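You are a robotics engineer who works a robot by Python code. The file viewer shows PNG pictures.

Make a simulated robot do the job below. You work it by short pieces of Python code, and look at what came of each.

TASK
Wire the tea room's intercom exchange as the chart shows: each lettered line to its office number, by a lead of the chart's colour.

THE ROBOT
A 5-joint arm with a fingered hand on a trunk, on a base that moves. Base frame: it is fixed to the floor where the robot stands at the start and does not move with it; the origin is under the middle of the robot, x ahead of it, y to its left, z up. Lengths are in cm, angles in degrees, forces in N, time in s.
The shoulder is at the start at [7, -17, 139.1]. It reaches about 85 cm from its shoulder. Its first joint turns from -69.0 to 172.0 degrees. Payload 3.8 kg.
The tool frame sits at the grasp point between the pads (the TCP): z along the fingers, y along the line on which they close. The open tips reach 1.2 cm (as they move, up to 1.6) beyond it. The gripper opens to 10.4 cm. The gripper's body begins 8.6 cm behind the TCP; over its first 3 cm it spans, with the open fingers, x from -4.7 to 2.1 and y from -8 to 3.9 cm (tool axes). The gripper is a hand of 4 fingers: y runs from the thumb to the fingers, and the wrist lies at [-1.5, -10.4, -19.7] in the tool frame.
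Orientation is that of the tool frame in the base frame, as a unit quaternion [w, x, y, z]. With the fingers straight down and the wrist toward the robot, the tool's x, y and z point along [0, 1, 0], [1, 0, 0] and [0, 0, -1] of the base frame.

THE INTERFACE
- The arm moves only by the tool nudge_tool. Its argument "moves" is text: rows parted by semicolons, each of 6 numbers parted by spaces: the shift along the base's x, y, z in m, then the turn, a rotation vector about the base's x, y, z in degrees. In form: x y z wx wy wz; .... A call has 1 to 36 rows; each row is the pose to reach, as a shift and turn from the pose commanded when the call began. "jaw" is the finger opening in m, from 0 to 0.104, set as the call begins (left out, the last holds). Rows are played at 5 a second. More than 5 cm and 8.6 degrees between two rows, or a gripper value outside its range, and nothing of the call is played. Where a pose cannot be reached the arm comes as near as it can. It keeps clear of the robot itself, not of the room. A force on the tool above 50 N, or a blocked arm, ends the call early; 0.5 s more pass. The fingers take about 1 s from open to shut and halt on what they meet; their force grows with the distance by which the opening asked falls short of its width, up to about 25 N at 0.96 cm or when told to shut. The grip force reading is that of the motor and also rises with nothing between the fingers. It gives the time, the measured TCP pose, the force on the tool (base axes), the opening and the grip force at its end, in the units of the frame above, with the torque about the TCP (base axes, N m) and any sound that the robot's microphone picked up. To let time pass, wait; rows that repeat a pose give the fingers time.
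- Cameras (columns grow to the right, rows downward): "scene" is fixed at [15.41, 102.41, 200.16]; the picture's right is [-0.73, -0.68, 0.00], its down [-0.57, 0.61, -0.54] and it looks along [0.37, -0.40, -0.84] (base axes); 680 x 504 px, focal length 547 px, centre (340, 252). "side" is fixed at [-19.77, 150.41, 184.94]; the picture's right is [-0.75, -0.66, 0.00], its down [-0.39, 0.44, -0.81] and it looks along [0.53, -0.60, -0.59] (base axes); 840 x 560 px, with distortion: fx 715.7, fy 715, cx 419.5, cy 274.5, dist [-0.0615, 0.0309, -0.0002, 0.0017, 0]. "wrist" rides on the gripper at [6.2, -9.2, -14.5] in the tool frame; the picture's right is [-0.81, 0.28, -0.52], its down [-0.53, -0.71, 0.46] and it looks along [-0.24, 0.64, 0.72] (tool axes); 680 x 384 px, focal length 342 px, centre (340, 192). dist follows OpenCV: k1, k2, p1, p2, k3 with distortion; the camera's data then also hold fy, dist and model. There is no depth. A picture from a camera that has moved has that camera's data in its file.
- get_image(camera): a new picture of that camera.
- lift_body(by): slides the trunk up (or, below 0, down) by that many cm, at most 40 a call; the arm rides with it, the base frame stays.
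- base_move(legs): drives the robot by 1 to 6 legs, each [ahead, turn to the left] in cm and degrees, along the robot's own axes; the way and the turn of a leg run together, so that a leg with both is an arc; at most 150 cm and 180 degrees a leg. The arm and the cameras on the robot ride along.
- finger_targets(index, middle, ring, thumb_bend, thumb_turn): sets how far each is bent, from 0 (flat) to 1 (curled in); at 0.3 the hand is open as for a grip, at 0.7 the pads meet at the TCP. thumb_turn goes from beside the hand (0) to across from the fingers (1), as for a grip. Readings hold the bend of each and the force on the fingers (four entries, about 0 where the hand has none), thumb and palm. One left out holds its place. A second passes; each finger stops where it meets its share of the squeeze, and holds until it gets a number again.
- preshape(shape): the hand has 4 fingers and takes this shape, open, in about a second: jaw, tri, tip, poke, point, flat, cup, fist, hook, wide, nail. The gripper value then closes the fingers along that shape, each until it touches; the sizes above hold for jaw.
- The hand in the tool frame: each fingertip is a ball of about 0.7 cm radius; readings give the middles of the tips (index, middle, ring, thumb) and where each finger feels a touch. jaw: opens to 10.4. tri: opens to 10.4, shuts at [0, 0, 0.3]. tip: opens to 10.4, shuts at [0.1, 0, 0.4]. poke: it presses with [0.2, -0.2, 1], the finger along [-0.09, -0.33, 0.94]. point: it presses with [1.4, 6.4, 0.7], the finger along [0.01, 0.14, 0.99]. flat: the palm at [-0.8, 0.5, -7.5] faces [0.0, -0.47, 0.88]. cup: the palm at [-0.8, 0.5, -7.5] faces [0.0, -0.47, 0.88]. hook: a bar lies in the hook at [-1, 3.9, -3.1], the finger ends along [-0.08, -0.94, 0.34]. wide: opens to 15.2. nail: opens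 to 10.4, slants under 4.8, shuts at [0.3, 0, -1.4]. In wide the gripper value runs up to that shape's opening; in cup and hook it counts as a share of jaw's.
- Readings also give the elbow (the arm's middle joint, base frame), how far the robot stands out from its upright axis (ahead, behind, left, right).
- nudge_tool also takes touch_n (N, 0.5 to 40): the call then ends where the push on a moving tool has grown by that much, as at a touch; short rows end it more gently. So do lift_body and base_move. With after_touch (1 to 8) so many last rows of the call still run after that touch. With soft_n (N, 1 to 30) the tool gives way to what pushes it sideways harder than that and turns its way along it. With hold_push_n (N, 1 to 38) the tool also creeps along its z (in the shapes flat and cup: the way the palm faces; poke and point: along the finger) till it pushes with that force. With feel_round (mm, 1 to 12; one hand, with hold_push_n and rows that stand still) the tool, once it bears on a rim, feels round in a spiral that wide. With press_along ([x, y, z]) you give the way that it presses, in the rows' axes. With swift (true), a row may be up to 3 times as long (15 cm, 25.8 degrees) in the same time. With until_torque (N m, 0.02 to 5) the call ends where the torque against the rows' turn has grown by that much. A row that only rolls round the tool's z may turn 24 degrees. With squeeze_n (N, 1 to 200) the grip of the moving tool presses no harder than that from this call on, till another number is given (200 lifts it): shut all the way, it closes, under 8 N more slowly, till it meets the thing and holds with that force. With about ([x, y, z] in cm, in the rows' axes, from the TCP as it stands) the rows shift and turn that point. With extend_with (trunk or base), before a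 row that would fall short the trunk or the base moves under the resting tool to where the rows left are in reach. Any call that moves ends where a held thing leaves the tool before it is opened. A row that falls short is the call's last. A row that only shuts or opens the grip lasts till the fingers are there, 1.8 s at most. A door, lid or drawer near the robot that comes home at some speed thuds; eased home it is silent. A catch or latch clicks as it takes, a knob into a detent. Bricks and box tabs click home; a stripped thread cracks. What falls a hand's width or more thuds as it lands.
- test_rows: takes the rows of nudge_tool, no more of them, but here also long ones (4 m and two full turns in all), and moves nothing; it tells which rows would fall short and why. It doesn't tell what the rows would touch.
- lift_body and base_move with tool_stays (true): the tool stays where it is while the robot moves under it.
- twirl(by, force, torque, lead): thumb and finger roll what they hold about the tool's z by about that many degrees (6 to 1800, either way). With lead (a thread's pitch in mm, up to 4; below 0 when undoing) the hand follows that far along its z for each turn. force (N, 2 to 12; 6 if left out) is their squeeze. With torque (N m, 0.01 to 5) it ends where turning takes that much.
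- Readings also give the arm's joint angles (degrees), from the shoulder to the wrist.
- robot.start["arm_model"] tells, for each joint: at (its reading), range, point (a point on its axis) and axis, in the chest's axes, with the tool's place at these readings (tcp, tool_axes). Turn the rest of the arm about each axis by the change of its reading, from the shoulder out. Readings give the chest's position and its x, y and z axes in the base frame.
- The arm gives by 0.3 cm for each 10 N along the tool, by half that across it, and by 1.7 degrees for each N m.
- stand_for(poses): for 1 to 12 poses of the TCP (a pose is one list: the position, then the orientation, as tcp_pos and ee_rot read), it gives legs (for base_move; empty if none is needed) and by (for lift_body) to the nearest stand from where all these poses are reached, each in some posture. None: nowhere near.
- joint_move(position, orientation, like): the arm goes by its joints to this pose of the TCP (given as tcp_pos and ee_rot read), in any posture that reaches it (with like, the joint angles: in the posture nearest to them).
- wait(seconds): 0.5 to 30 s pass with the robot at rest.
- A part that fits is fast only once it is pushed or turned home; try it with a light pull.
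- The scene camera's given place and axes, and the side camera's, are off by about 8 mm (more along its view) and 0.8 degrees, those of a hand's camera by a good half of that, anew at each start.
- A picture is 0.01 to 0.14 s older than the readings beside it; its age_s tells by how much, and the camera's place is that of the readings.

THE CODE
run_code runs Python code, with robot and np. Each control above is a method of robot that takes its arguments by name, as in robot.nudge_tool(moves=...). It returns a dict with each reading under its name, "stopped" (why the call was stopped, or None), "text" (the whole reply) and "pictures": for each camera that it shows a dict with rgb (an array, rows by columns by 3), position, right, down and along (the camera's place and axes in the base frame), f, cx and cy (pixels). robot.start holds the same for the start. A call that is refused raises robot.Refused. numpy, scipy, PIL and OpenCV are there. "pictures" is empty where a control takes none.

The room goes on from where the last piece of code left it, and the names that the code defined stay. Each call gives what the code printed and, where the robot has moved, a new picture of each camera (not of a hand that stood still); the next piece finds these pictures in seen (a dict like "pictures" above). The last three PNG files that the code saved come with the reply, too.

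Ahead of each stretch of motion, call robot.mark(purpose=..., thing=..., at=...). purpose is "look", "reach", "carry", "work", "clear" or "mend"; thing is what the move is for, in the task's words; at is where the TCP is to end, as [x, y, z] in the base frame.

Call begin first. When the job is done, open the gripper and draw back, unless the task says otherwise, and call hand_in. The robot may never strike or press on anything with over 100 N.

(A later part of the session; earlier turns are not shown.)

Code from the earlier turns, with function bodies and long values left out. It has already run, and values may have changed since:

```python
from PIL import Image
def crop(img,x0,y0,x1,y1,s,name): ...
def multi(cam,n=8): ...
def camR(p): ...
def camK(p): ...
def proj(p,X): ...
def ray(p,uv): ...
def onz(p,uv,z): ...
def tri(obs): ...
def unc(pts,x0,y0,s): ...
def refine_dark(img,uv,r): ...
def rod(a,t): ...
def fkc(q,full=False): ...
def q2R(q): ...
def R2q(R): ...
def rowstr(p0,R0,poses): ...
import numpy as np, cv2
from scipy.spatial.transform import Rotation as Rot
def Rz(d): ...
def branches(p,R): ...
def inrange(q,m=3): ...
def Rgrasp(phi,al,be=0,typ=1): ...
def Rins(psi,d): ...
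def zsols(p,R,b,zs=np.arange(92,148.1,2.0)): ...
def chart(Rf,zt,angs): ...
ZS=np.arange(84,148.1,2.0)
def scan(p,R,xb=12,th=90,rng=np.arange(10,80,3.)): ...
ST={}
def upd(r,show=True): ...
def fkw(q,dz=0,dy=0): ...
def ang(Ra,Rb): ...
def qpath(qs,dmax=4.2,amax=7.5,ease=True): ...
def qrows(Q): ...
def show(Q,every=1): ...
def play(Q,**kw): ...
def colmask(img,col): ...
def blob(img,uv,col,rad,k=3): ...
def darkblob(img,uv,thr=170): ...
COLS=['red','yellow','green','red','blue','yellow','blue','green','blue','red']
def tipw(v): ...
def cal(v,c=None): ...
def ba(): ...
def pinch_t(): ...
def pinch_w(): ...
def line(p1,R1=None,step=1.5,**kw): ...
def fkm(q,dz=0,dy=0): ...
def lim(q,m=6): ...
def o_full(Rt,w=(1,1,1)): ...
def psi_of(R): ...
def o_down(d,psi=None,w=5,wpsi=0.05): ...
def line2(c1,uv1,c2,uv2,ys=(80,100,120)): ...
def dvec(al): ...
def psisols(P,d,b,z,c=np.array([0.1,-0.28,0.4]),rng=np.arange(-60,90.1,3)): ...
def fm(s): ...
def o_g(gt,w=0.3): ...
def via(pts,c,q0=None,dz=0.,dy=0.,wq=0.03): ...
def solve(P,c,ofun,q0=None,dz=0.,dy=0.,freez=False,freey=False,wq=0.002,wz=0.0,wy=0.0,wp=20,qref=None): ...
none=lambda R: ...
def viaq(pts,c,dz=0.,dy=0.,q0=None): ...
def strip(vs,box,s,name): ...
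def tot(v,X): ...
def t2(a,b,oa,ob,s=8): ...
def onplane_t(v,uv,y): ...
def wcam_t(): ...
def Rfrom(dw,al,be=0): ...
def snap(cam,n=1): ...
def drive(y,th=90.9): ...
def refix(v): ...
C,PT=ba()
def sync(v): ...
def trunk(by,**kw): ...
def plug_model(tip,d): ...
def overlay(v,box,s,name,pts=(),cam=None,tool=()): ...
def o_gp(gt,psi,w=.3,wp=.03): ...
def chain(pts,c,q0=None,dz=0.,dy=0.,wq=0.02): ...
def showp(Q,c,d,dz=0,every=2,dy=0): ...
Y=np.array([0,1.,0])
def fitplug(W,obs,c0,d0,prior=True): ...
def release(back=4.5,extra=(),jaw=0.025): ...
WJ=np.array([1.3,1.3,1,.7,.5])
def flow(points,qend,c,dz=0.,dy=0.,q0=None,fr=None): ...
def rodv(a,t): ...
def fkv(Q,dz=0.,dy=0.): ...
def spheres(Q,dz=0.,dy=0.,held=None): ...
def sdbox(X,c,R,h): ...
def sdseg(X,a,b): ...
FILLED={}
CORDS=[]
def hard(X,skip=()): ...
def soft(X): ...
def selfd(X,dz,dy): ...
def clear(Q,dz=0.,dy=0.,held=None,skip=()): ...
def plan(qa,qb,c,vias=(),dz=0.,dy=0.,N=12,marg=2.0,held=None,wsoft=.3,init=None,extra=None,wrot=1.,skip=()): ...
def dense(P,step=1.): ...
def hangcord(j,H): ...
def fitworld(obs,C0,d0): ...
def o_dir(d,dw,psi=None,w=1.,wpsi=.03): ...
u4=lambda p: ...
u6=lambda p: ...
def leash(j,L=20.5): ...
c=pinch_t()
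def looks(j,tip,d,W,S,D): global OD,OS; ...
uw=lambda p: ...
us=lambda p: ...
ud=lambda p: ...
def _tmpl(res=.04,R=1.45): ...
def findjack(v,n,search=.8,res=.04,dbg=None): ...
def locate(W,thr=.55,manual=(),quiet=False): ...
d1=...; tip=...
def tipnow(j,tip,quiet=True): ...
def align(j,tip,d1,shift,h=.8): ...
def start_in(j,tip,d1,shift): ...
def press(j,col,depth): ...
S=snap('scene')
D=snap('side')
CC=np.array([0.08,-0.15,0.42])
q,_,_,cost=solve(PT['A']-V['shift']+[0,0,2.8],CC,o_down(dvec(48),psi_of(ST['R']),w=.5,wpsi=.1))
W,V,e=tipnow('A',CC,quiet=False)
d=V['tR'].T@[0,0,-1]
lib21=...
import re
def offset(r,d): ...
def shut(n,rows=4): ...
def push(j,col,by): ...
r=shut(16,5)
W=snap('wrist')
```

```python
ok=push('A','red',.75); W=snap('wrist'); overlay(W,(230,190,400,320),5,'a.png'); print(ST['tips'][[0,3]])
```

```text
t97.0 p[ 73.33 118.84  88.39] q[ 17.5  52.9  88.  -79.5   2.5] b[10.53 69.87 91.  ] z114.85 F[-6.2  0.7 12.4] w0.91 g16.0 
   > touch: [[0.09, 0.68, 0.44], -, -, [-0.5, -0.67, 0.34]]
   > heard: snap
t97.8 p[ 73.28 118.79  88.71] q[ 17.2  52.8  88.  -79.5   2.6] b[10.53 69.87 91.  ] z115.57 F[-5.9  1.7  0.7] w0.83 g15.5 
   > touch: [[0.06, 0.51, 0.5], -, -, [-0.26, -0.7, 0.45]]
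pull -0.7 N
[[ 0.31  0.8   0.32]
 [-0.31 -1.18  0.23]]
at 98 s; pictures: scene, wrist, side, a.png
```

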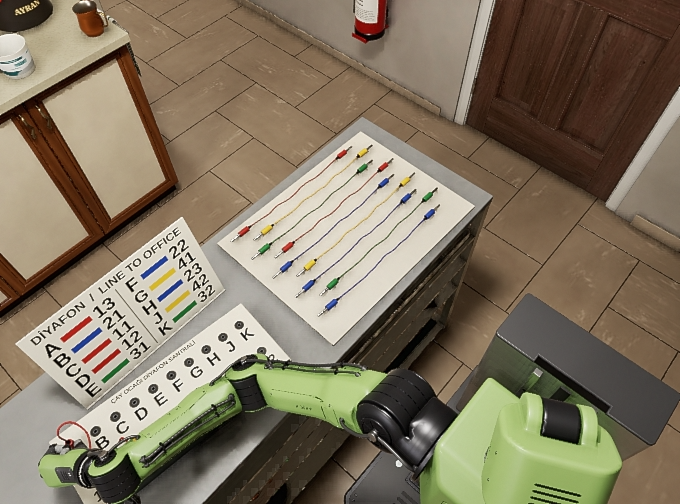

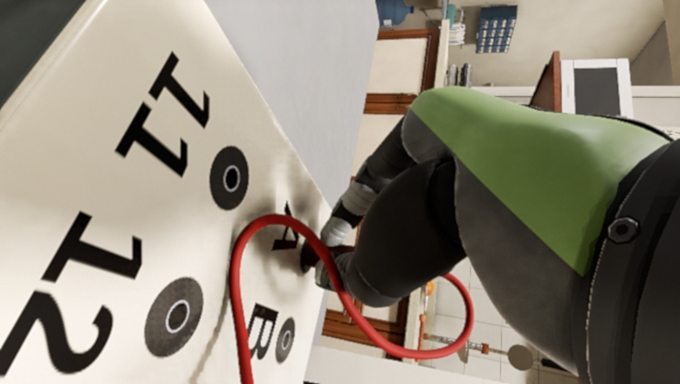

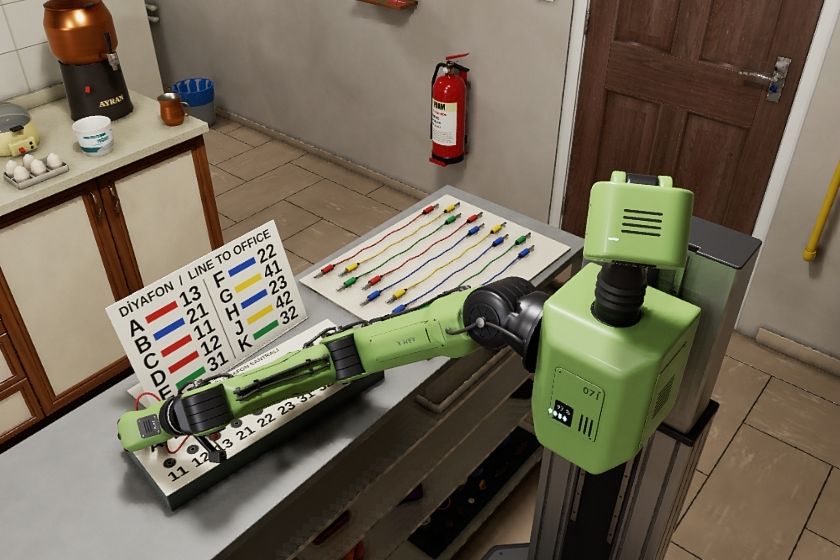

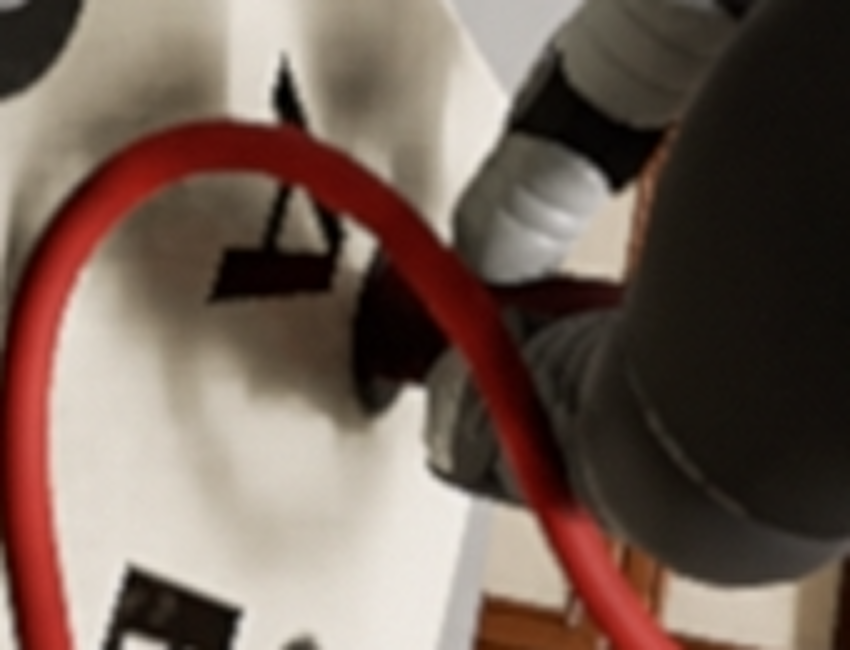

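```python
r=trunk(0.3); W=snap('wrist'); overlay(W,(230,190,400,320),4,'a.png')
S=snap('scene',2); cS=cal(S)
for i in range(9):
    o=[]
    for k in (i,i+10):
        u=proj(cS,PT['p%d'%k])[0]; b=blob(S['rgb'],u,COLS[i],5)
        o.append(None if b is None else np.round(onz(cS,b,83.9)[0]-PT['p%d'%k],2))
    print(i,COLS[i],PT['p%d'%i],o)
overlay(S,(305,280,365,330),10,'b.png',pts=plug_model(PT['p8']+[0,4.35,0],[0,1,0]))
for i in range(9):
    P=PT['p%d'%i]*[1,1,0]+[0,0,83.95]; R=Rgrasp(90,48)
    print(i,' | '.join(scan(P-R@CC,R,xb=11,th=90.8,rng=np.arange(22,68,4.))))
```

```text
t98.3 p[ 73.43 119.01  88.64] q[ 17.1  52.6  87.6 -79.1   2.6] b[10.53 69.86 91.  ] z115.88 F[-6.9 -0.9  0.5] w0.82 g15.8 
   > touch: [[0.04, 0.56, 0.57], -, -, [-0.25, -0.75, 0.43]]
0 red [90.99 58.48 83.89] [array([ 0.06, -0.02,  0.01]), array([-0.01,  0.  ,  0.  ])]
1 yellow [87.08 54.08 83.81] [array([-0.06,  0.07,  0.09]), array([-0.01,  0.02, -0.  ])]
2 green [83.04 58.57 83.84] [array([ 0.07, -0.04,  0.06]), array([-0.02, -0.02,  0.01])]
3 red [79.08 54.12 83.82] [array([0.01, 0.03, 0.08]), array([-0.01, -0.02,  0.01])]
4 blue [75.08 58.7  83.94] [array([ 0.08, -0.09, -0.04]), array([-0.01, -0.  ,  0.  ])]
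5 yellow [71.1  54.3  83.89] [array([-0.01, -0.04,  0.01]), array([0.01, 0.02, 0.  ])]
6 blue [67.1  58.79 83.99] [array([ 0.12, -0.13, -0.09]), array([-0.03, -0.06,  0.01])]
7 green [63.17 54.32 83.91] [array([ 0.01,  0.05, -0.01]), array([-0.01, -0.03,  0.01])]
8 blue [59.18 58.83 84.02] [array([ 0.3 , -0.18, -0.12]), array([-0.11, -0.08, -0.  ])]
0 a22 z130 [-22, 60, 25, 21, 142] | a26 z128 [-27, 64, 35, 12, 148] | a30 z124 [-33, 71, 45, 5, 157] | a34 z120 [-41, 80, 52, 0, 168] | a46 z110 [-61, 106, 48, 3, -159]
1 a22 z137 [-12, 52, 15, 24, 130] | a26 z136 [-15, 54, 27, 14, 133] | a30 z132 [-21, 59, 42, 3, 141] | a34 z126 [-33, 71, 57, -7, 157] | a46 z114 [-59, 104, 60, -9, -161]
2 a26 z141 [-1, 46, 9, 23, 120] | a30 z140 [-3, 47, 20, 14, 121] | a34 z137 [-11, 52, 40, -1, 129] | a38 z124 [-37, 76, 70, -19, 163] | a46 z117 [-59, 103, 70, -19, -163]
3 a38 z142 [12, 41, 13, 10, 110] | a46 z119 [-59, 103, 79, -27, -163]
4 a42 z130 [-20, 59, 76, -32, 140] | a46 z120 [-60, 104, 87, -36, -161] | a46 z134 [-3, 47, 60, -26, 122] | a50 z135 [9, 42, 47, -22, 112] | a58 z132 [33, 38, 24, -17, 96] | a62 z128 [42, 38, 20, -20, 91] | a66 z121 [50, 38, 22, -28, 86]
5 a42 z123 [-39, 78, 96, -44, 166] | a42 z124 [-35, 73, 94, -44, 159] | a46 z121 [-63, 108, 94, -44, -156] | a46 z129 [-13, 53, 80, -40, 131] | a50 z130 [-1, 46, 71, -38, 120] | a54 z130 [9, 42, 63, -37, 112] | a58 z128 [18, 40, 56, -38, 106] | a62 z125 [27, 38, 51, -40, 100] | a66 z119 [37, 38, 48, -45, 93]
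6 a46 z126 [-18, 56, 93, -50, 136] | a50 z127 [-6, 49, 86, -50, 125] | a54 z126 [4, 44, 79, -50, 116] | a58 z124 [13, 41, 74, -51, 109] | a62 z121 [22, 39, 69, -54, 103] | a66 z115 [33, 38, 66, -59, 96]
7 a50 z124 [-8, 50, 97, -60, 126] | a54 z122 [2, 45, 92, -61, 118] | a58 z120 [11, 42, 87, -63, 110] | a62 z116 [22, 39, 83, -67, 103]
8 a46 z121 [-19, 57, 113, -70, 138] | a50 z120 [-8, 50, 108, -71, 126] | a54 z118 [2, 45, 103, -73, 117] | a58 z115 [13, 41, 98, -76, 109]
at 98 s; pictures: scene, wrist, side, a.png, b.png
```

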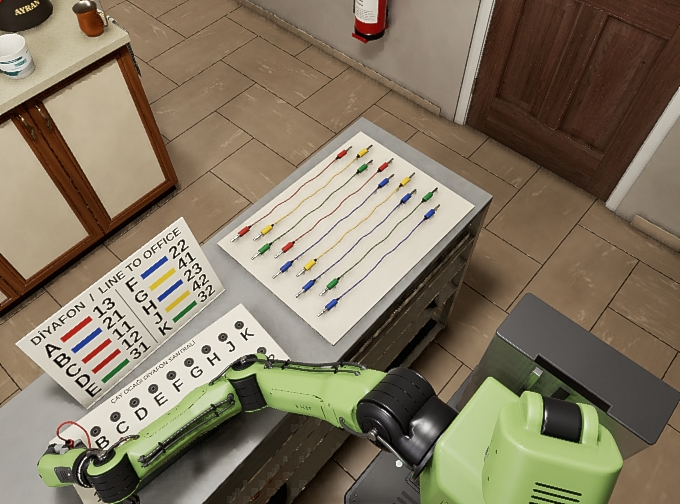

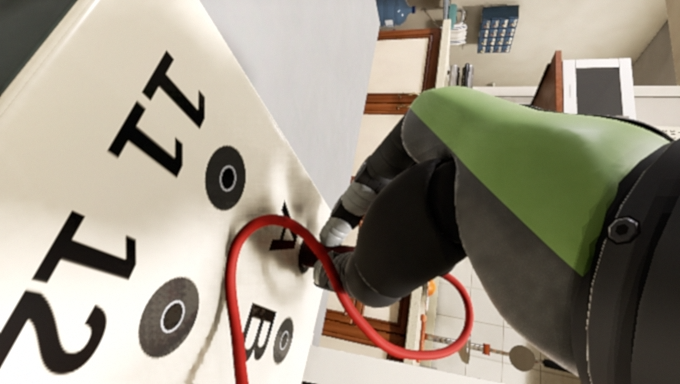

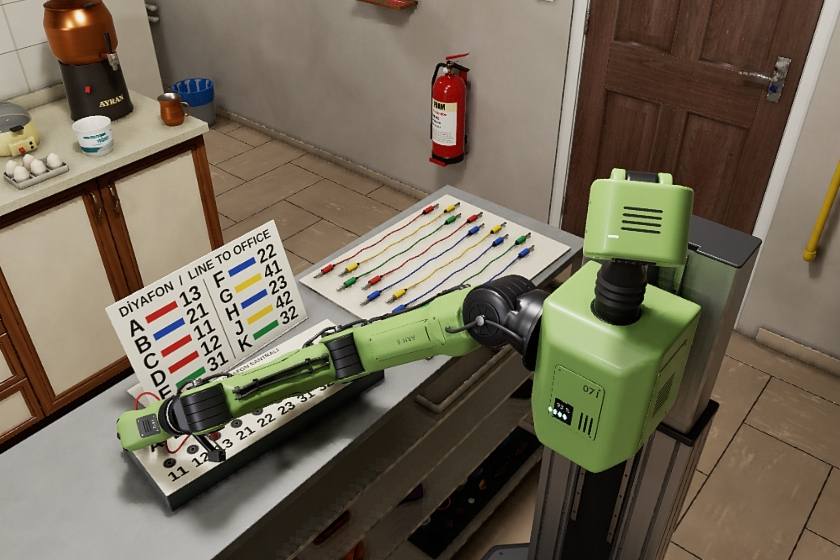

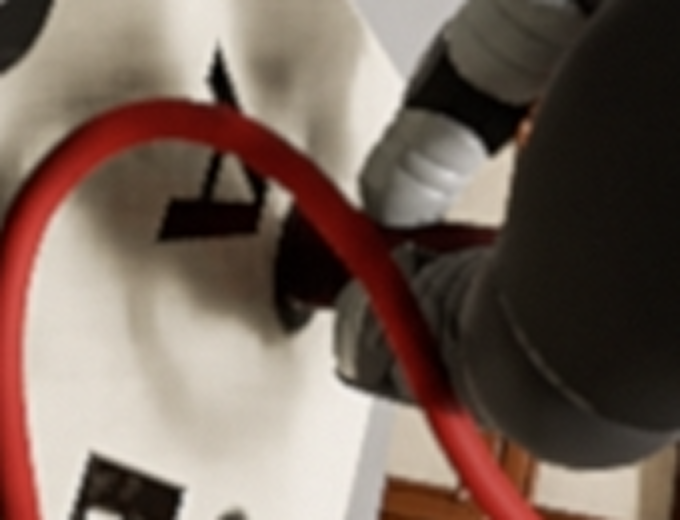

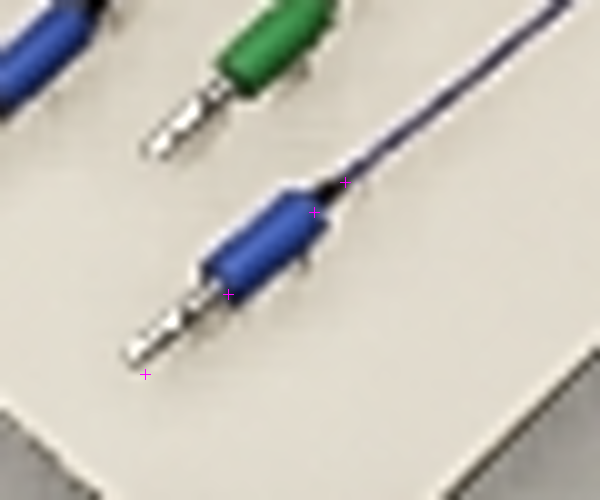

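```python
r=trunk(0.4); W=snap('wrist'); sync(W); overlay(W,(230,190,400,320),4,'a.png')
lib22=r'''
def archcord(a,b):
    A,B=PT[a],PT[b]; u=(B-A); L=np.linalg.norm(u); u/=L; up=np.array([0,0,1.])
    return dense([A+up*4.2,A+up*7+u*.5,A+up*9+u*2.5,(A+B)/2+up*6,B+up*9-u*2.5,B+up*7-u*.5,B+up*4.2])
def retreat_vias(c):
    P=ST['p']+ST['R']@c; z=ST['R'][:,2]; return [(1,P-z*1.8,3),(2,P-z*3.8,2)]
def pick_posture(P,phi,a,al=48,q0=None):
    """posture, trunk shift and drive for the pinch at P from a stand a cm behind it"""
    R=Rgrasp(phi,al); dy=P[1]-a-ST['b'][1]; th=ST['b'][2]
    b=(ST['b'][0]+dy*np.cos(np.radians(th)),ST['b'][1]+dy,th)
    s=[(z,q) for z,q in zsols(np.array(P)-R@CC,R,b,ZS) if q[4]>0]
    z,q=min(s,key=lambda e:e[0]); return q,z,dy
'''
exec(lib22)
print(onz(cS,unc([(127,362),(345,182)],305,280,10),83.8))
P8=np.array([59.42,58.7,83.95]); qp,zp,dy=pick_posture(P8,86,50); print(qp,zp,dy)
dz=zp+1.5-ST['cp'][2]
CORDS[:]=[archcord('A','13')]
qt,_,_,cost=solve([57,ST['b'][1]+50,101],CC,none,q0=qp,qref=qp,dz=dz,wq=.03*WJ); print(qt)
```

```text
t99.0 p[ 73.38 118.88  88.89] q[ 16.9  52.5  87.5 -79.    2.8] b[10.53 69.87 91.  ] z116.30 F[-5.1  1.2 -0.5] w0.84 g15.8 
   > touch: [[0.08, 0.55, 0.51], -, -, [-0.23, -0.65, 0.4]]
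[[59.78 63.19 83.8 ]
 [59.27 56.15 83.8 ]]
[ -6.13  50.18 111.43 -78.69 127.82] 117.89242098541087 -61.17
[  0.75  61.07 128.23 -96.98 131.87]
at 99 s; pictures: scene, wrist, side, a.png
```

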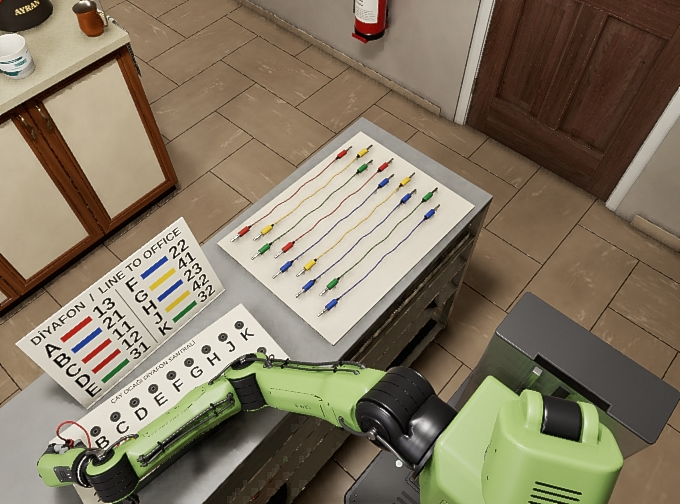

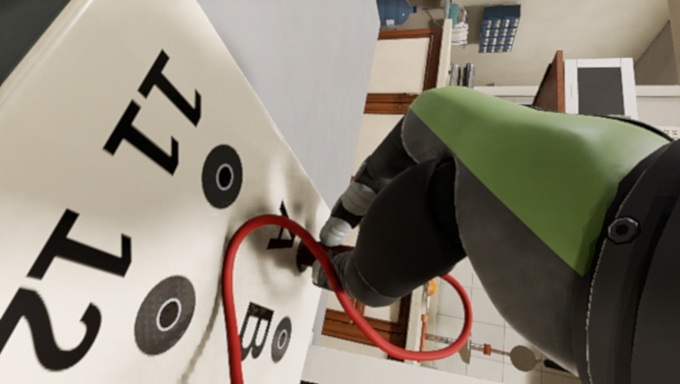

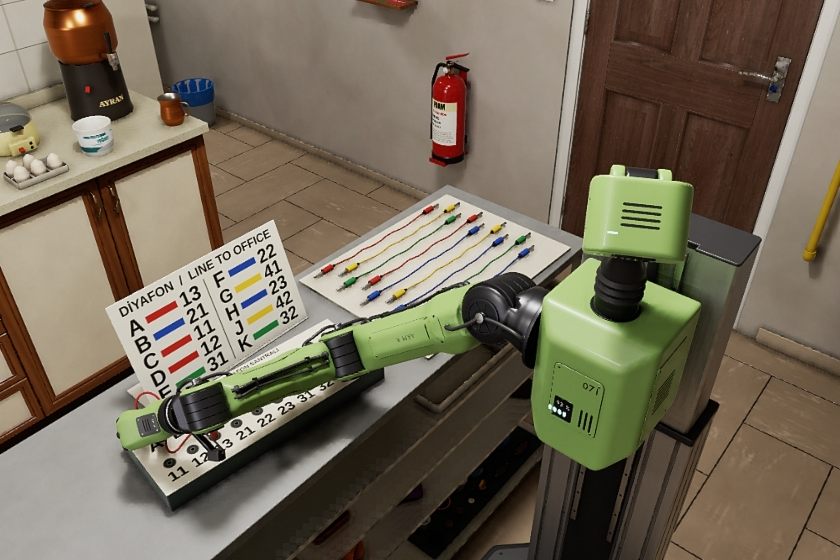

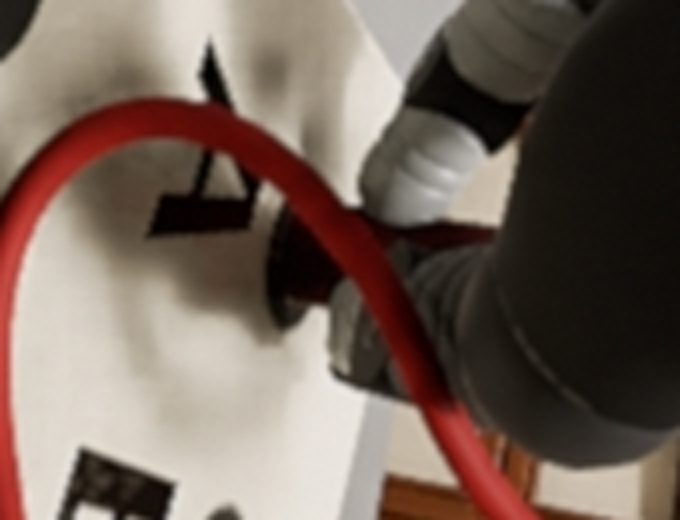

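```python
W=snap('wrist',3); V=locate(W); G=dict(V); G['rgb']=np.clip((V['rgb']/255.)**.5*255,0,255).astype(np.uint8)
ring=[PT['A']+[.7*np.cos(t),.7*np.sin(t),0] for t in np.linspace(0,6.28,12,endpoint=False)]
overlay(G,(280,225,360,290),14,'a.png',pts=ring+[PT['A'],PT['A']+[0,0,3]])
print(V['tp']+V['tR']@pinch_t()-PT['A'],ST['tips'][[0,3]])
S=snap('scene',2); overlay(S,(50,420,100,470),14,'b.png',pts=[PT['A']+[0,0,h] for h in (0,3,4.1)])
```

```text
B 0.66 [-0.37  0.19]; 11 0.72 [-0.33  0.17]; 12 0.73 [-0.33  0.2 ]; 
shift [ 0.28 -0.18  0.04  0.    0.02  0.04] res [ 0.  -0.   0.1  0.1 -0.  -0. ]
[-0.28  0.09  1.43] [[ 0.31  0.8   0.32]
 [-0.12 -1.24  0.39]]
at 99 s; pictures: a.png, b.png
```

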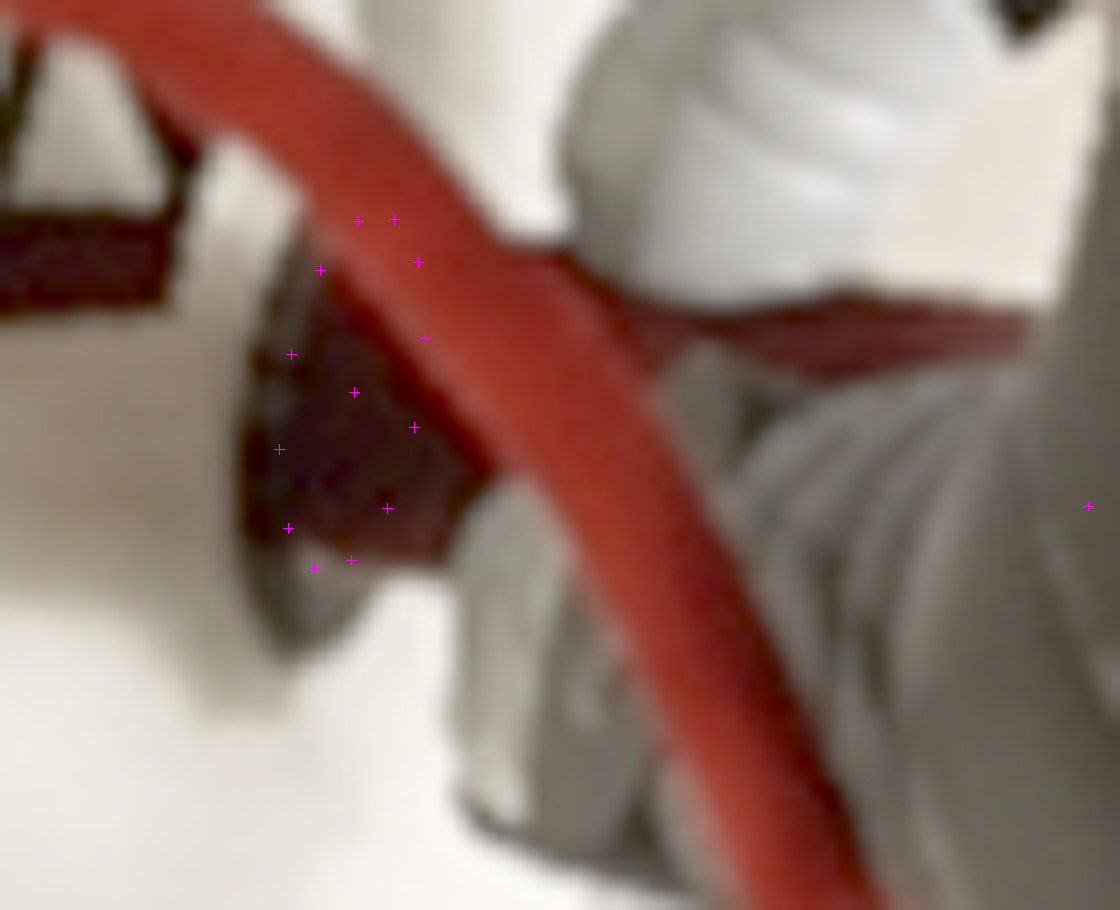

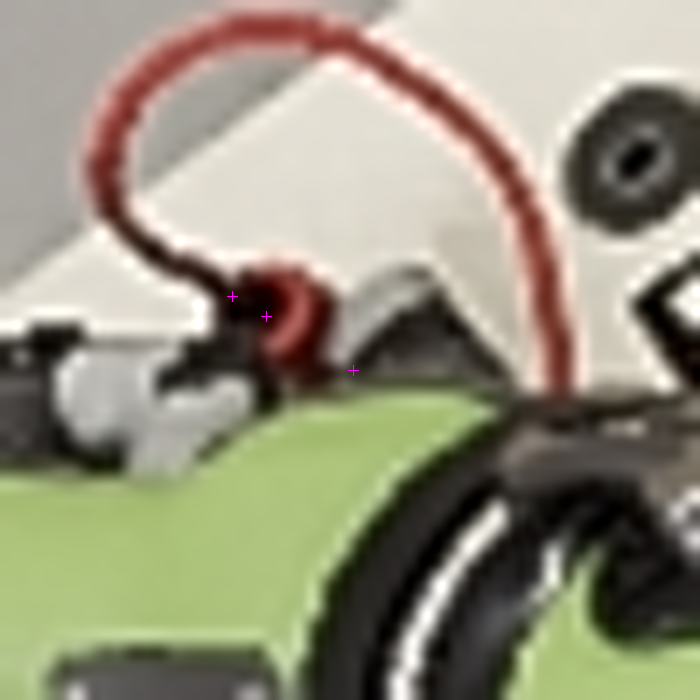

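```python
sync(W); dz=zp+1.5-ST['cp'][2]
qt0,_,_,cost=solve([57,ST['b'][1]+50,101-dz],CC,none,q0=qp,qref=qp,wq=.03*WJ)
P=ST['p']+ST['R']@CC
K=plan(ST['q'],qt0,CC,vias=retreat_vias(CC)+[(4,P+[-6,3,8],.4)],N=14,wsoft=1.5)
Q=[ST['q']]*2+qpath(K,dmax=4); print(len(Q),[clear([q])[0] for q in Q]); showp(Q,CC,dvec(48),every=3)
```

```text
19 [0.17, 0.17, 0.46, 1.36, 2.41, 4.33, 6.24, 6.48, 6.62, 6.7, 6.76, 6.82, 6.88, 6.94, 7.01, 7.08, 7.16, 7.25, 7.29]
[ 17  52  88 -79   3] pinch [ 73.7 118.6  88.5] pin [-0.  0. -1.] g [ 0.74 -0.    0.67] psi -23
[ 16  53  92 -81  14] pinch [ 72.1 119.2  90.1] pin [-0.04  0.17 -0.98] g [ 0.66 -0.14  0.74] psi -19
[ 17  56 102 -86  35] pinch [ 68.3 121.   95. ] pin [-0.08  0.5  -0.86] g [ 0.41 -0.37  0.83] psi -1
[ 14  57 110 -91  59] pinch [ 64.9 121.5  97.1] pin [-0.1   0.76 -0.64] g [ 0.08 -0.48  0.87] psi 24
[ 10  59 117 -94  84] pinch [ 62.  121.2  97.4] pin [-0.07  0.93 -0.37] g [-0.27 -0.46  0.85] psi 51
[  5  60 123 -96 110] pinch [ 59.2 120.6  97.6] pin [ 0.    1.   -0.07] g [-0.58 -0.32  0.75] psi 69
[  1  61 128 -97 132] pinch [ 57.  119.9  97.9] pin [0.1  0.98 0.17] g [-0.78 -0.14  0.61] psi 76
[  1  61 128 -97 132] pinch [ 57.  119.9  97.9] pin [0.1  0.98 0.17] g [-0.78 -0.14  0.61] psi 76
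at 99 s; pictures: none, as the robot has not moved
```

```python
robot.mark(purpose='clear',thing='red plug in jack A',at=[57,119.6,98])
r=play(Q,jaw=0.026,squeeze_n=5); assert not r['stopped']
robot.mark(purpose='reach',thing='plug of a blue lead',at=[59.5,58.5,84.2])
r=trunk(zp+1.6-ST['cp'][2]); r=drive(P8[1]-50); assert not r['stopped']
lib23=r'''
def to_pregrasp(P,phi,al=48,h=1.6):
    R=Rgrasp(phi,al); P=np.array(P,float)
    q,_,_,cost=solve(P+[0,0,h],CC,o_full(R,(1,1,1)),q0=qp); p,Rq=fkm(q); print('orientation off',Rot.from_matrix(Rq@R.T).as_rotvec(degrees=True))
    K=plan(ST['q'],q,CC,vias=[(7,P+[0,-.5,h+3],[1.5,1,.5])],N=8,wsoft=1.)
    Q=qpath(K,dmax=3.5); print(clear(Q)); return play(Q)
'''
exec(lib23)
r=to_pregrasp(P8,86); W=snap('wrist'); sync(W); print(W['tp']+W['tR']@CC)
dp=np.array([np.cos(np.radians(86)),np.sin(np.radians(86)),0])
overlay(W,(230,190,400,320),5,'a.png',pts=plug_model(P8-[0,0,.2]+4.35*dp,dp))
S=snap('scene',2); D=snap('side',2)
Image.fromarray(np.hstack([overlay(S,(40,380,190,504),4,None),overlay(D,(110,376,260,500),4,None)])).save('b.png')
```

```text
t104.8 p[ 57.19 119.58  98.31] q[  1.7  60.6 127.9 -97.5 130.6] b[10.53 69.86 91.  ] z116.45 F[ 1.1 -0.8  0. ] w2.51 g0.0 
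   > joints allow a turn about the tool's z of: [0.0, 0.0]
t105.8 p[ 57.21 119.63 101.35] q[  1.5  60.6 127.8 -97.3 130.7] b[10.53 69.86 91.  ] z119.38 F[-0.3 -0.7  0.1] w2.51 g0.1 
t109.3 p[ 58.24  58.27 101.25] q[  1.6  60.6 127.8 -97.4 130.6] b[11.34  8.63 91.  ] z119.50 F[ 0.1 -0.1  0.1] w2.51 g0.1 
orientation off [ 0.01 -0.03 -0.01]
(1.56, 5, 0, 51.0)
t111.0 p[59.64 58.33 85.89] q[ -5.6  50.  111.3 -79.  127.3] b[11.34  8.64 91.  ] z119.50 F[-0.1 -0.4  0.3] w2.51 g0.0 
   > joints allow a turn about the tool's z of: [0.0, 0.0]
[59.51 58.64 85.66]
at 111 s; pictures: scene, wrist, side, a.png, b.png
```

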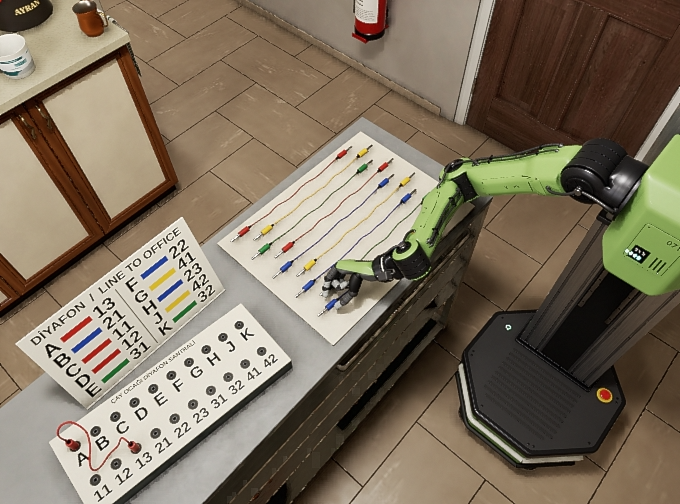

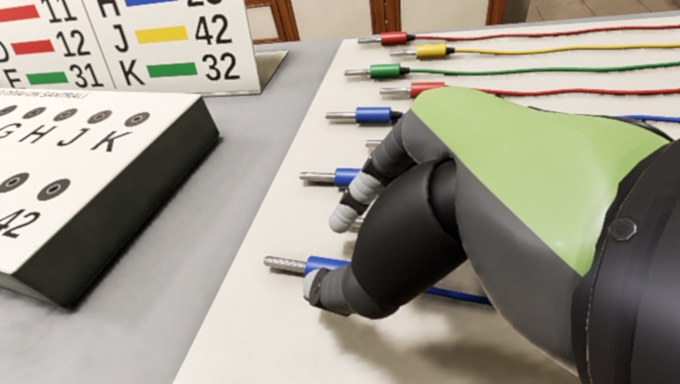

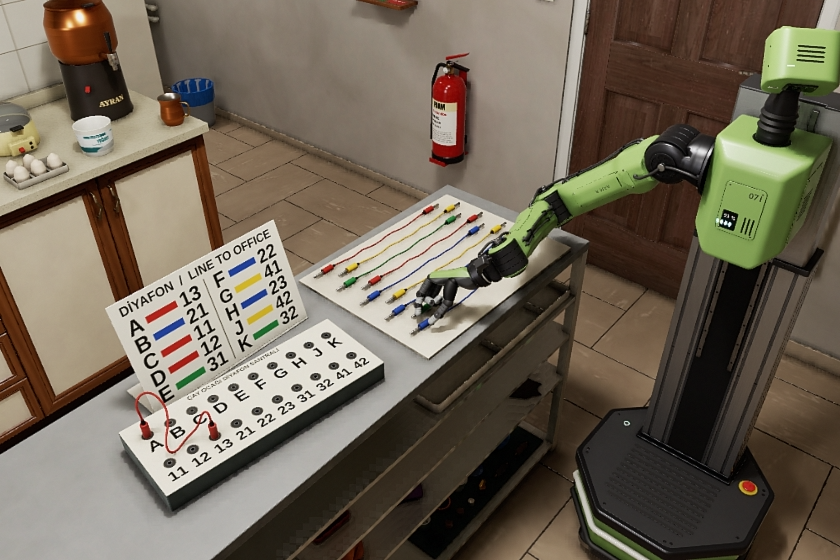

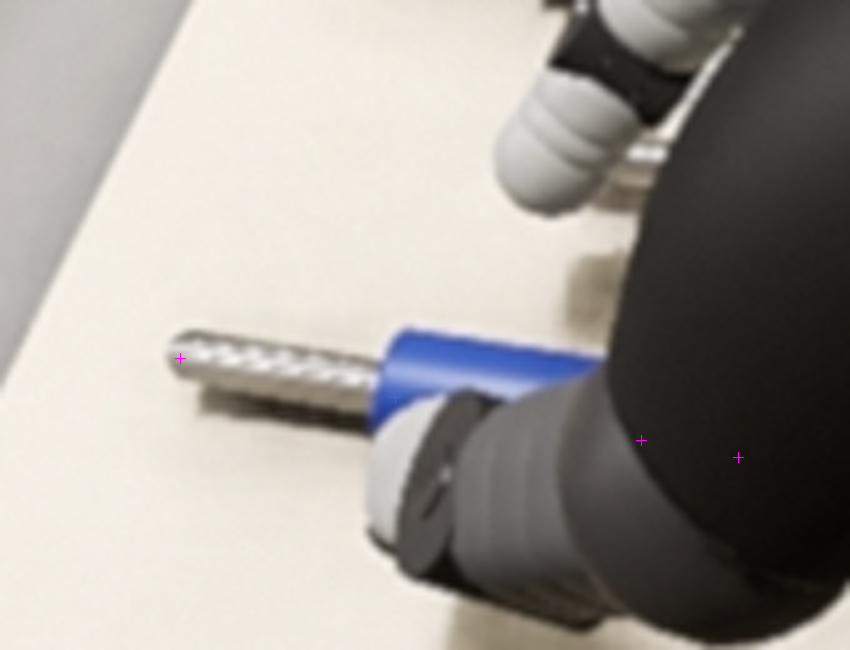

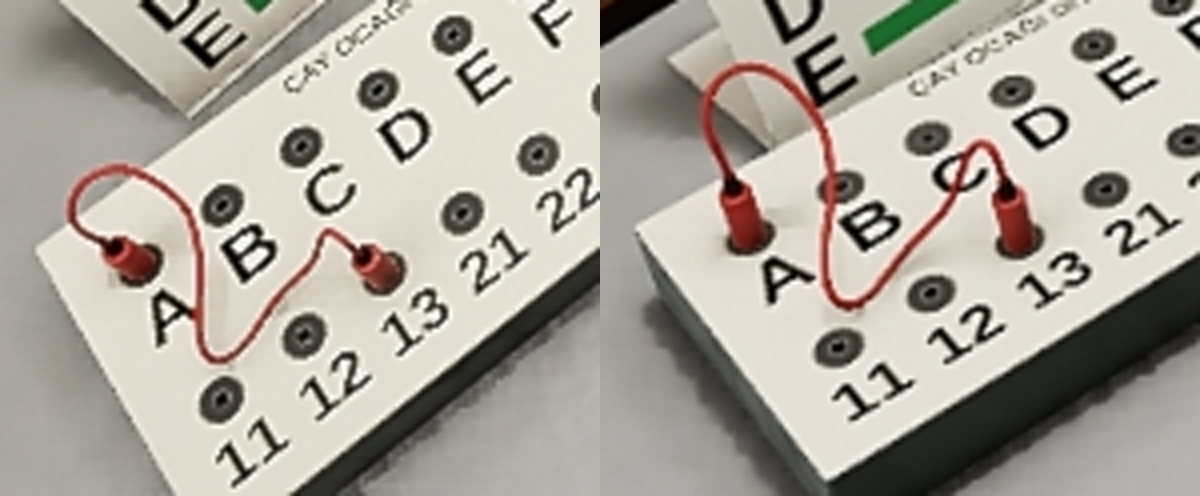

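```python
lib24=r'''
def station(j,d,psi,a,q0=(-37,90,80,30,20),h=1.6):
    dy=PT[j][1]-a-ST['b'][1]
    q,dz,_,cost=solve(PT[j]+[0,0,h],CC,o_down(d,psi,wpsi=1),q0=q0,dy=dy,dz=120-ST['cp'][2],freez=True); return q,ST['cp'][2]+dz,dy,cost
def ringside(d,lo=0.0):
    g0=np.array([-d[2],0,d[0]])
    return lambda P,R: np.maximum(0,lo-(-R[...,2,:]@g0))[:,:-1]*15
def lift_plan(P,dz=0.,top=125.,xc=56.,a=58,qref=(15,65,115,-70,75)):
    yb=ST['b'][1]; qc,_,_,_=solve([xc,yb+a,top],CC,none,q0=qref,qref=qref,dz=dz,wq=.03*WJ)
    K=plan(ST['q'],qc,CC,vias=[(3,[P[0],P[1],0],[.6,.3,0]),(6,[P[0],P[1]+2,top-6],[.5,.2,.2])],N=10,dz=dz,extra=ringside(dvec(48),.3))
    return qpath(K,dmax=3.2)
def descent_plan(j,tip,d,qh0,psi=70,dz=0.,dy=0.,q0=None,yoff=0.):
    J=PT[j]; qh,_,_,cost=solve(J+[0,0,1.9],tip,o_down(d,psi,wpsi=.02),q0=qh0,dz=dz,dy=dy)
    K=plan(ST['q'] if q0 is None else q0,qh,CC,vias=[(4,[45,J[1]-2+yoff,118],[1,.3,.4]),(8,[44.5,J[1]-4+yoff,106],[1,.6,.6]),(11,[54,J[1]-2+yoff/2,97],[.5,.5,.7])],N=14,dz=dz,dy=dy,held=tip,extra=ringside(d,0.),wsoft=.6)
    return qpath(K,dmax=3.)
'''
exec(lib24)
d=dvec(48); tip=CC+4.5*d
for a in (38,42,46,50):
    q,z,dy,cost=station('21',d,70,a); print(a,np.round(q),round(z,1),round(cost,2))
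qh0,zs,dy,_=station('21',d,70,42); dz=zs+4.9-ST['cp'][2]
Q1=lift_plan(P8,dz); print(len(Q1)); showp(Q1,CC,d,dz,every=3)
Q2=descent_plan('21',tip,d,qh0,dz=dz,dy=dy,q0=Q1[-1]); print(len(Q2),clear(Q2,dz,dy,tip)); showp(Q2,CC,d,dz,every=3,dy=dy)
```

```text
38 [-41.  73.  75.  36.  -4.] 132.8 0.0
42 [-39.  78.  77.  34.   2.] 129.3 0.0
46 [-37.  84.  79.  32.   8.] 125.1 0.0
50 [-34.  91.  79.  31.  16.] 119.7 0.0
10
[ -5  51 113 -81 125] pinch [ 59.5  58.8 102. ] pin [ 0.04  1.   -0.02] g [-0.65 -0.05  0.75] psi 84
[  0  59 121 -86 110] pinch [ 59.4  60.1 111.4] pin [-0.11  0.99 -0.1 ] g [-0.56 -0.31  0.77] psi 75
[  7  63 122 -79  92] pinch [ 58.5  63.3 119.9] pin [-0.29  0.94 -0.17] g [-0.42 -0.55  0.72] psi 71
[ 13  62 121 -67  76] pinch [ 56.   66.6 125. ] pin [-0.45  0.86 -0.24] g [-0.27 -0.71  0.65] psi 72
[ 13  62 121 -67  76] pinch [ 56.   66.6 125. ] pin [-0.45  0.86 -0.24] g [-0.27 -0.71  0.65] psi 72
28 (1.59, 27, 19, 3.6)
[ 11  63 120 -62  77] pinch [ 55.6 122.2 124.6] pin [-0.49  0.84 -0.23] g [-0.27 -0.72  0.64] psi 75
[  2  69 114 -36  83] pinch [ 52.6 123.8 122.2] pin [-0.72  0.66 -0.23] g [-0.24 -0.75  0.62] psi 91
[ -4  75 107 -10  88] pinch [ 50.  123.2 120.2] pin [-0.88  0.41 -0.24] g [-0.23 -0.75  0.62] psi 108
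[-9 80 99 17 90] pinch [ 47.8 120.1 118.5] pin [-0.96  0.1  -0.26] g [-0.22 -0.73  0.64] psi 126
[-14  83  92  43  88] pinch [ 46.2 114.4 116.9] pin [-0.94 -0.23 -0.27] g [-0.23 -0.72  0.66] psi 146
[-23  84  89  63  76] pinch [ 45.1 107.  112.6] pin [-0.81 -0.47 -0.35] g [-0.15 -0.72  0.68] psi 159
[-35  84  88  66  52] pinch [ 45.8 102.3 105.5] pin [-0.7  -0.47 -0.54] g [ 0.07 -0.68  0.73] psi 153
[-40  83  83  57  33] pinch [ 51.9 103.1  99.2] pin [-0.55 -0.29 -0.78] g [ 0.33 -0.5   0.8 ] psi 124
[-41  80  80  44  16] pinch [ 59.2 104.6  95.2] pin [-0.28 -0.11 -0.95] g [ 0.59 -0.24  0.77] psi 91
[-39  78  77  33   2] pinch [ 65.3 105.7  93.5] pin [-0.  0. -1.] g [ 0.74 -0.    0.67] psi 70
[-39  78  77  33   2] pinch [ 65.3 105.7  93.5] pin [-0.  0. -1.] g [ 0.74 -0.    0.67] psi 70
at 111 s; pictures: none, as the robot has not moved
```

```python
lib25=r'''
def lift_plan(P,d,dz=0.,top=119.5,xc=55.,a=52):
    yb=ST['b'][1]; gi=.3*Y+.95*d
    qc,_,_,_=solve([xc,yb+a,top],CC,o_gp(gi,100,.2,.02),q0=[-38,128,58,88,-4],dz=dz,wq=.02)
    g0=np.array([-d[2],0,d[0]])
    def ex(Pp,R):
        need=np.clip((117-Pp[...,2])/10,0,1)*.45
        return np.concatenate([np.maximum(0,need-(-R[...,2,:]@g0))[:,:-1]*12,np.maximum(0,Pp[...,1]-68)*.8],1)
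    K=plan(ST['q'],qc,CC,vias=[(2,[P[0],P[1],0],[.6,.3,0]),(6,[P[0],P[1],top-7],[.35,.1,.4]),(9,[0,0,top],[0,0,.6])],N=12,dz=dz,extra=ex)
    return qpath(K,dmax=3.2)
def descent_plan(j,tip,d,qh0,psi=70,dz=0.,dy=0.,q0=None,yoff=0.):
    J=PT[j]; y=J[1]+yoff
    qs=chain([([50.5,y+2.5,114],o_gp(.3*Y+.95*d,105,.2,.02)),([50.5,y+1,105],o_gp(.3*Y+.95*d,90,.2,.02)),([56.5,y+.3,97],o_gp(.15*Y+d,psi+8,.3,.02))],CC,q0=q0,dz=dz,dy=dy)
    qh,_,_,cost=solve(J+[0,0,1.9],tip,o_down(d,psi,wpsi=.02),q0=qh0,dz=dz,dy=dy)
    return qpath(qs+[qh],dmax=2.8)
'''
exec(lib25)
qh0,zs,dy,_=station('21',d,70,47); dz=zs+4.9-ST['cp'][2]; print(zs,dy)
Q1=lift_plan(P8,d,dz); print(len(Q1),clear(Q1,dz)); showp(Q1,CC,d,dz,every=3)
Q2=descent_plan('21',tip,d,qh0,dz=dz,dy=dy,q0=Q1[-1]); print(len(Q2),clear(Q2,dz,dy,tip)); showp(Q2,CC,d,dz,every=3,dy=dy)
```

```text
123.83210412570958 50.05473096162086
32 (11.31, 0, 1, 44.2)
[ -6  51 112 -77 125] pinch [59.5 58.8 95.3] pin [ 0.02  1.   -0.01] g [-0.66 -0.04  0.75] psi 87
[-11  60 112 -64 115] pinch [59.6 60.3 97.8] pin [-0.28  0.96 -0.1 ] g [-0.57 -0.25  0.78] psi 89
[-14  68 110 -49 104] pinch [ 59.4  62.4 100.6] pin [-0.52  0.83 -0.22] g [-0.42 -0.43  0.8 ] psi 89
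[-15  76 105 -31  94] pinch [ 59.4  64.7 104. ] pin [-0.67  0.64 -0.37] g [-0.22 -0.55  0.8 ] psi 88
[-15  84  99 -11  84] pinch [ 59.3  66.4 107.8] pin [-0.73  0.43 -0.54] g [ 0.01 -0.61  0.79] psi 88
[-15  92  92   8  73] pinch [ 59.1  66.9 111.6] pin [-0.67  0.23 -0.7 ] g [ 0.25 -0.59  0.77] psi 87
[-16  98  86  27  61] pinch [ 58.5  66.2 115. ] pin [-0.52  0.08 -0.85] g [ 0.48 -0.48  0.74] psi 88
[-17 105  81  44  48] pinch [ 57.7  64.9 117.8] pin [-0.31 -0.01 -0.95] g [ 0.64 -0.3   0.71] psi 91
[-20 111  76  59  33] pinch [ 56.9  63.4 119.5] pin [-0.08 -0.02 -1.  ] g [ 0.73 -0.08  0.68] psi 96
[-26 118  70  72  15] pinch [ 56.1  61.9 119.7] pin [ 0.11  0.05 -0.99] g [0.74 0.12 0.66] psi 104
[-33 123  64  84  -5] pinch [ 55.2  60.8 119.5] pin [ 0.21  0.18 -0.96] g [0.71 0.28 0.64] psi 117
[-34 124  63  86  -8] pinch [ 55.   60.6 119.5] pin [ 0.21  0.21 -0.95] g [0.71 0.3  0.64] psi 119
18 (1.59, 17, 19, 3.6)
[-36 125  64  87 -12] pinch [ 54.2 110.3 118.6] pin [ 0.2   0.22 -0.95] g [0.71 0.3  0.64] psi 123
[-44 125  68  87 -25] pinch [ 50.8 107.5 112. ] pin [ 0.12  0.23 -0.96] g [0.73 0.26 0.64] psi 137
[-49 120  75  72 -27] pinch [ 51.7 106.7 104.1] pin [ 0.17  0.25 -0.95] g [0.72 0.3  0.63] psi 128
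[-46 110  80  57 -16] pinch [ 54.3 106.3  99.8] pin [ 0.2   0.14 -0.97] g [0.73 0.24 0.64] psi 109
[-43 100  82  46  -4] pinch [ 57.5 106.   96.9] pin [ 0.15  0.03 -0.99] g [0.73 0.15 0.66] psi 93
[-39  90  81  35   6] pinch [ 62.4 105.9  94.6] pin [ 0.06 -0.01 -1.  ] g [0.74 0.06 0.67] psi 77
[-36  85  79  31  10] pinch [ 65.2 105.7  93.5] pin [ 0.  0. -1.] g [ 0.74 -0.    0.67] psi 70
at 111 s; pictures: none, as the robot has not moved
```

```python
lib26=r'''
def take(P,d,zs,col,j):
    r=trunk(-2.2,touch_n=2.0); print('pinch z',pinch_w()[2])
    r=shut(4.5,4); print('offset',offset(r,d),r['finger forces']); V0=snap('wrist')
    if max(r['finger forces'])<2: return None,[V0]
    robot.mark(purpose='carry',thing='%s lead, to office jack %s'%(col,j),at=[float(x) for x in np.round(PT[j]+[0,0,2],1)])
    dz=max(zs+4.9-ST['cp'][2],2.); Q=lift_plan(P,d,dz)
    r=trunk(dz); r=play(Q); V1=snap('wrist'); print('offset',offset(r,d))
    return r,[V0,V1]
'''
exec(lib26)
r,Vs=take(P8,d,zs,'blue','21')
if r is not None and not r['stopped']:
    r=drive(PT['21'][1]-47); Vs.append(snap('wrist')); print('offset',offset(r,d))
c=pinch_t()
Image.fromarray(np.vstack([overlay(v,(240,220,360,280),5,None,tool=plug_model(c+4.5*d,d)) for v in Vs])).save('a.png')
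```

```text
t112.9 p[59.58 58.32 84.12] q[ -5.6  50.1 111.3 -79.  127.4] b[11.34  8.64 91.  ] z117.58 F[ 0.5 -0.5  0.8] w2.51 g0.0 STOP: the force on the tool changed by as much as was asked; the commanded pose is now the measured one
   > touch: [-, -, -, [-0.55, -2.2, 1.26]]
   > stopped: the force on the tool changed by as much as was asked; the commanded pose is now the measured one
pinch z 83.86138896167934
t114.3 p[59.57 58.3  84.1 ] q[ -5.6  50.1 111.3 -79.1 127.4] b[11.34  8.64 91.  ] z117.58 F[ 0.2  0.1 -0.4] w0.97 g3.6 
   > mean force: [-0.12, -0.05, 0.61]
   > touch: [[-0.02, 0.59, 0.54], -, -, [-0.15, -0.89, 0.45]]
   > joints allow a turn about the tool's z of: [0.0, 0.0]
offset 0.5128960402196675 [3.2, 0.0, 0.0, 0.1, 3.3, 0.1]
t116.2 p[59.66 58.47 95.15] q[ -5.5  50.  111.1 -78.9 127.3] b[11.34  8.64 91.  ] z128.81 F[0.3 0.6 0.2] w0.97 g2.9 
   > touch: [[-0.01, 0.62, 0.52], -, -, [-0.03, -0.91, 0.52]]
t121.2 p[ 57.66  65.12 117.79] q[-17.1 103.3  82.   40.2  50. ] b[11.34  8.64 91.  ] z129.29 F[ 0.3  0.6 -0.3] w0.01 g1.0 STOP: stopped in row 23: the held thing left the tool; the commanded pose is now the measured one
   > joints allow a turn about the tool's z of: [0.0, 0.0]
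   > heard: thud
   > stopped in row 23: the held thing left the tool; the commanded pose is now the measured one
offset None
at 121 s; pictures: scene, wrist, side, a.png
```

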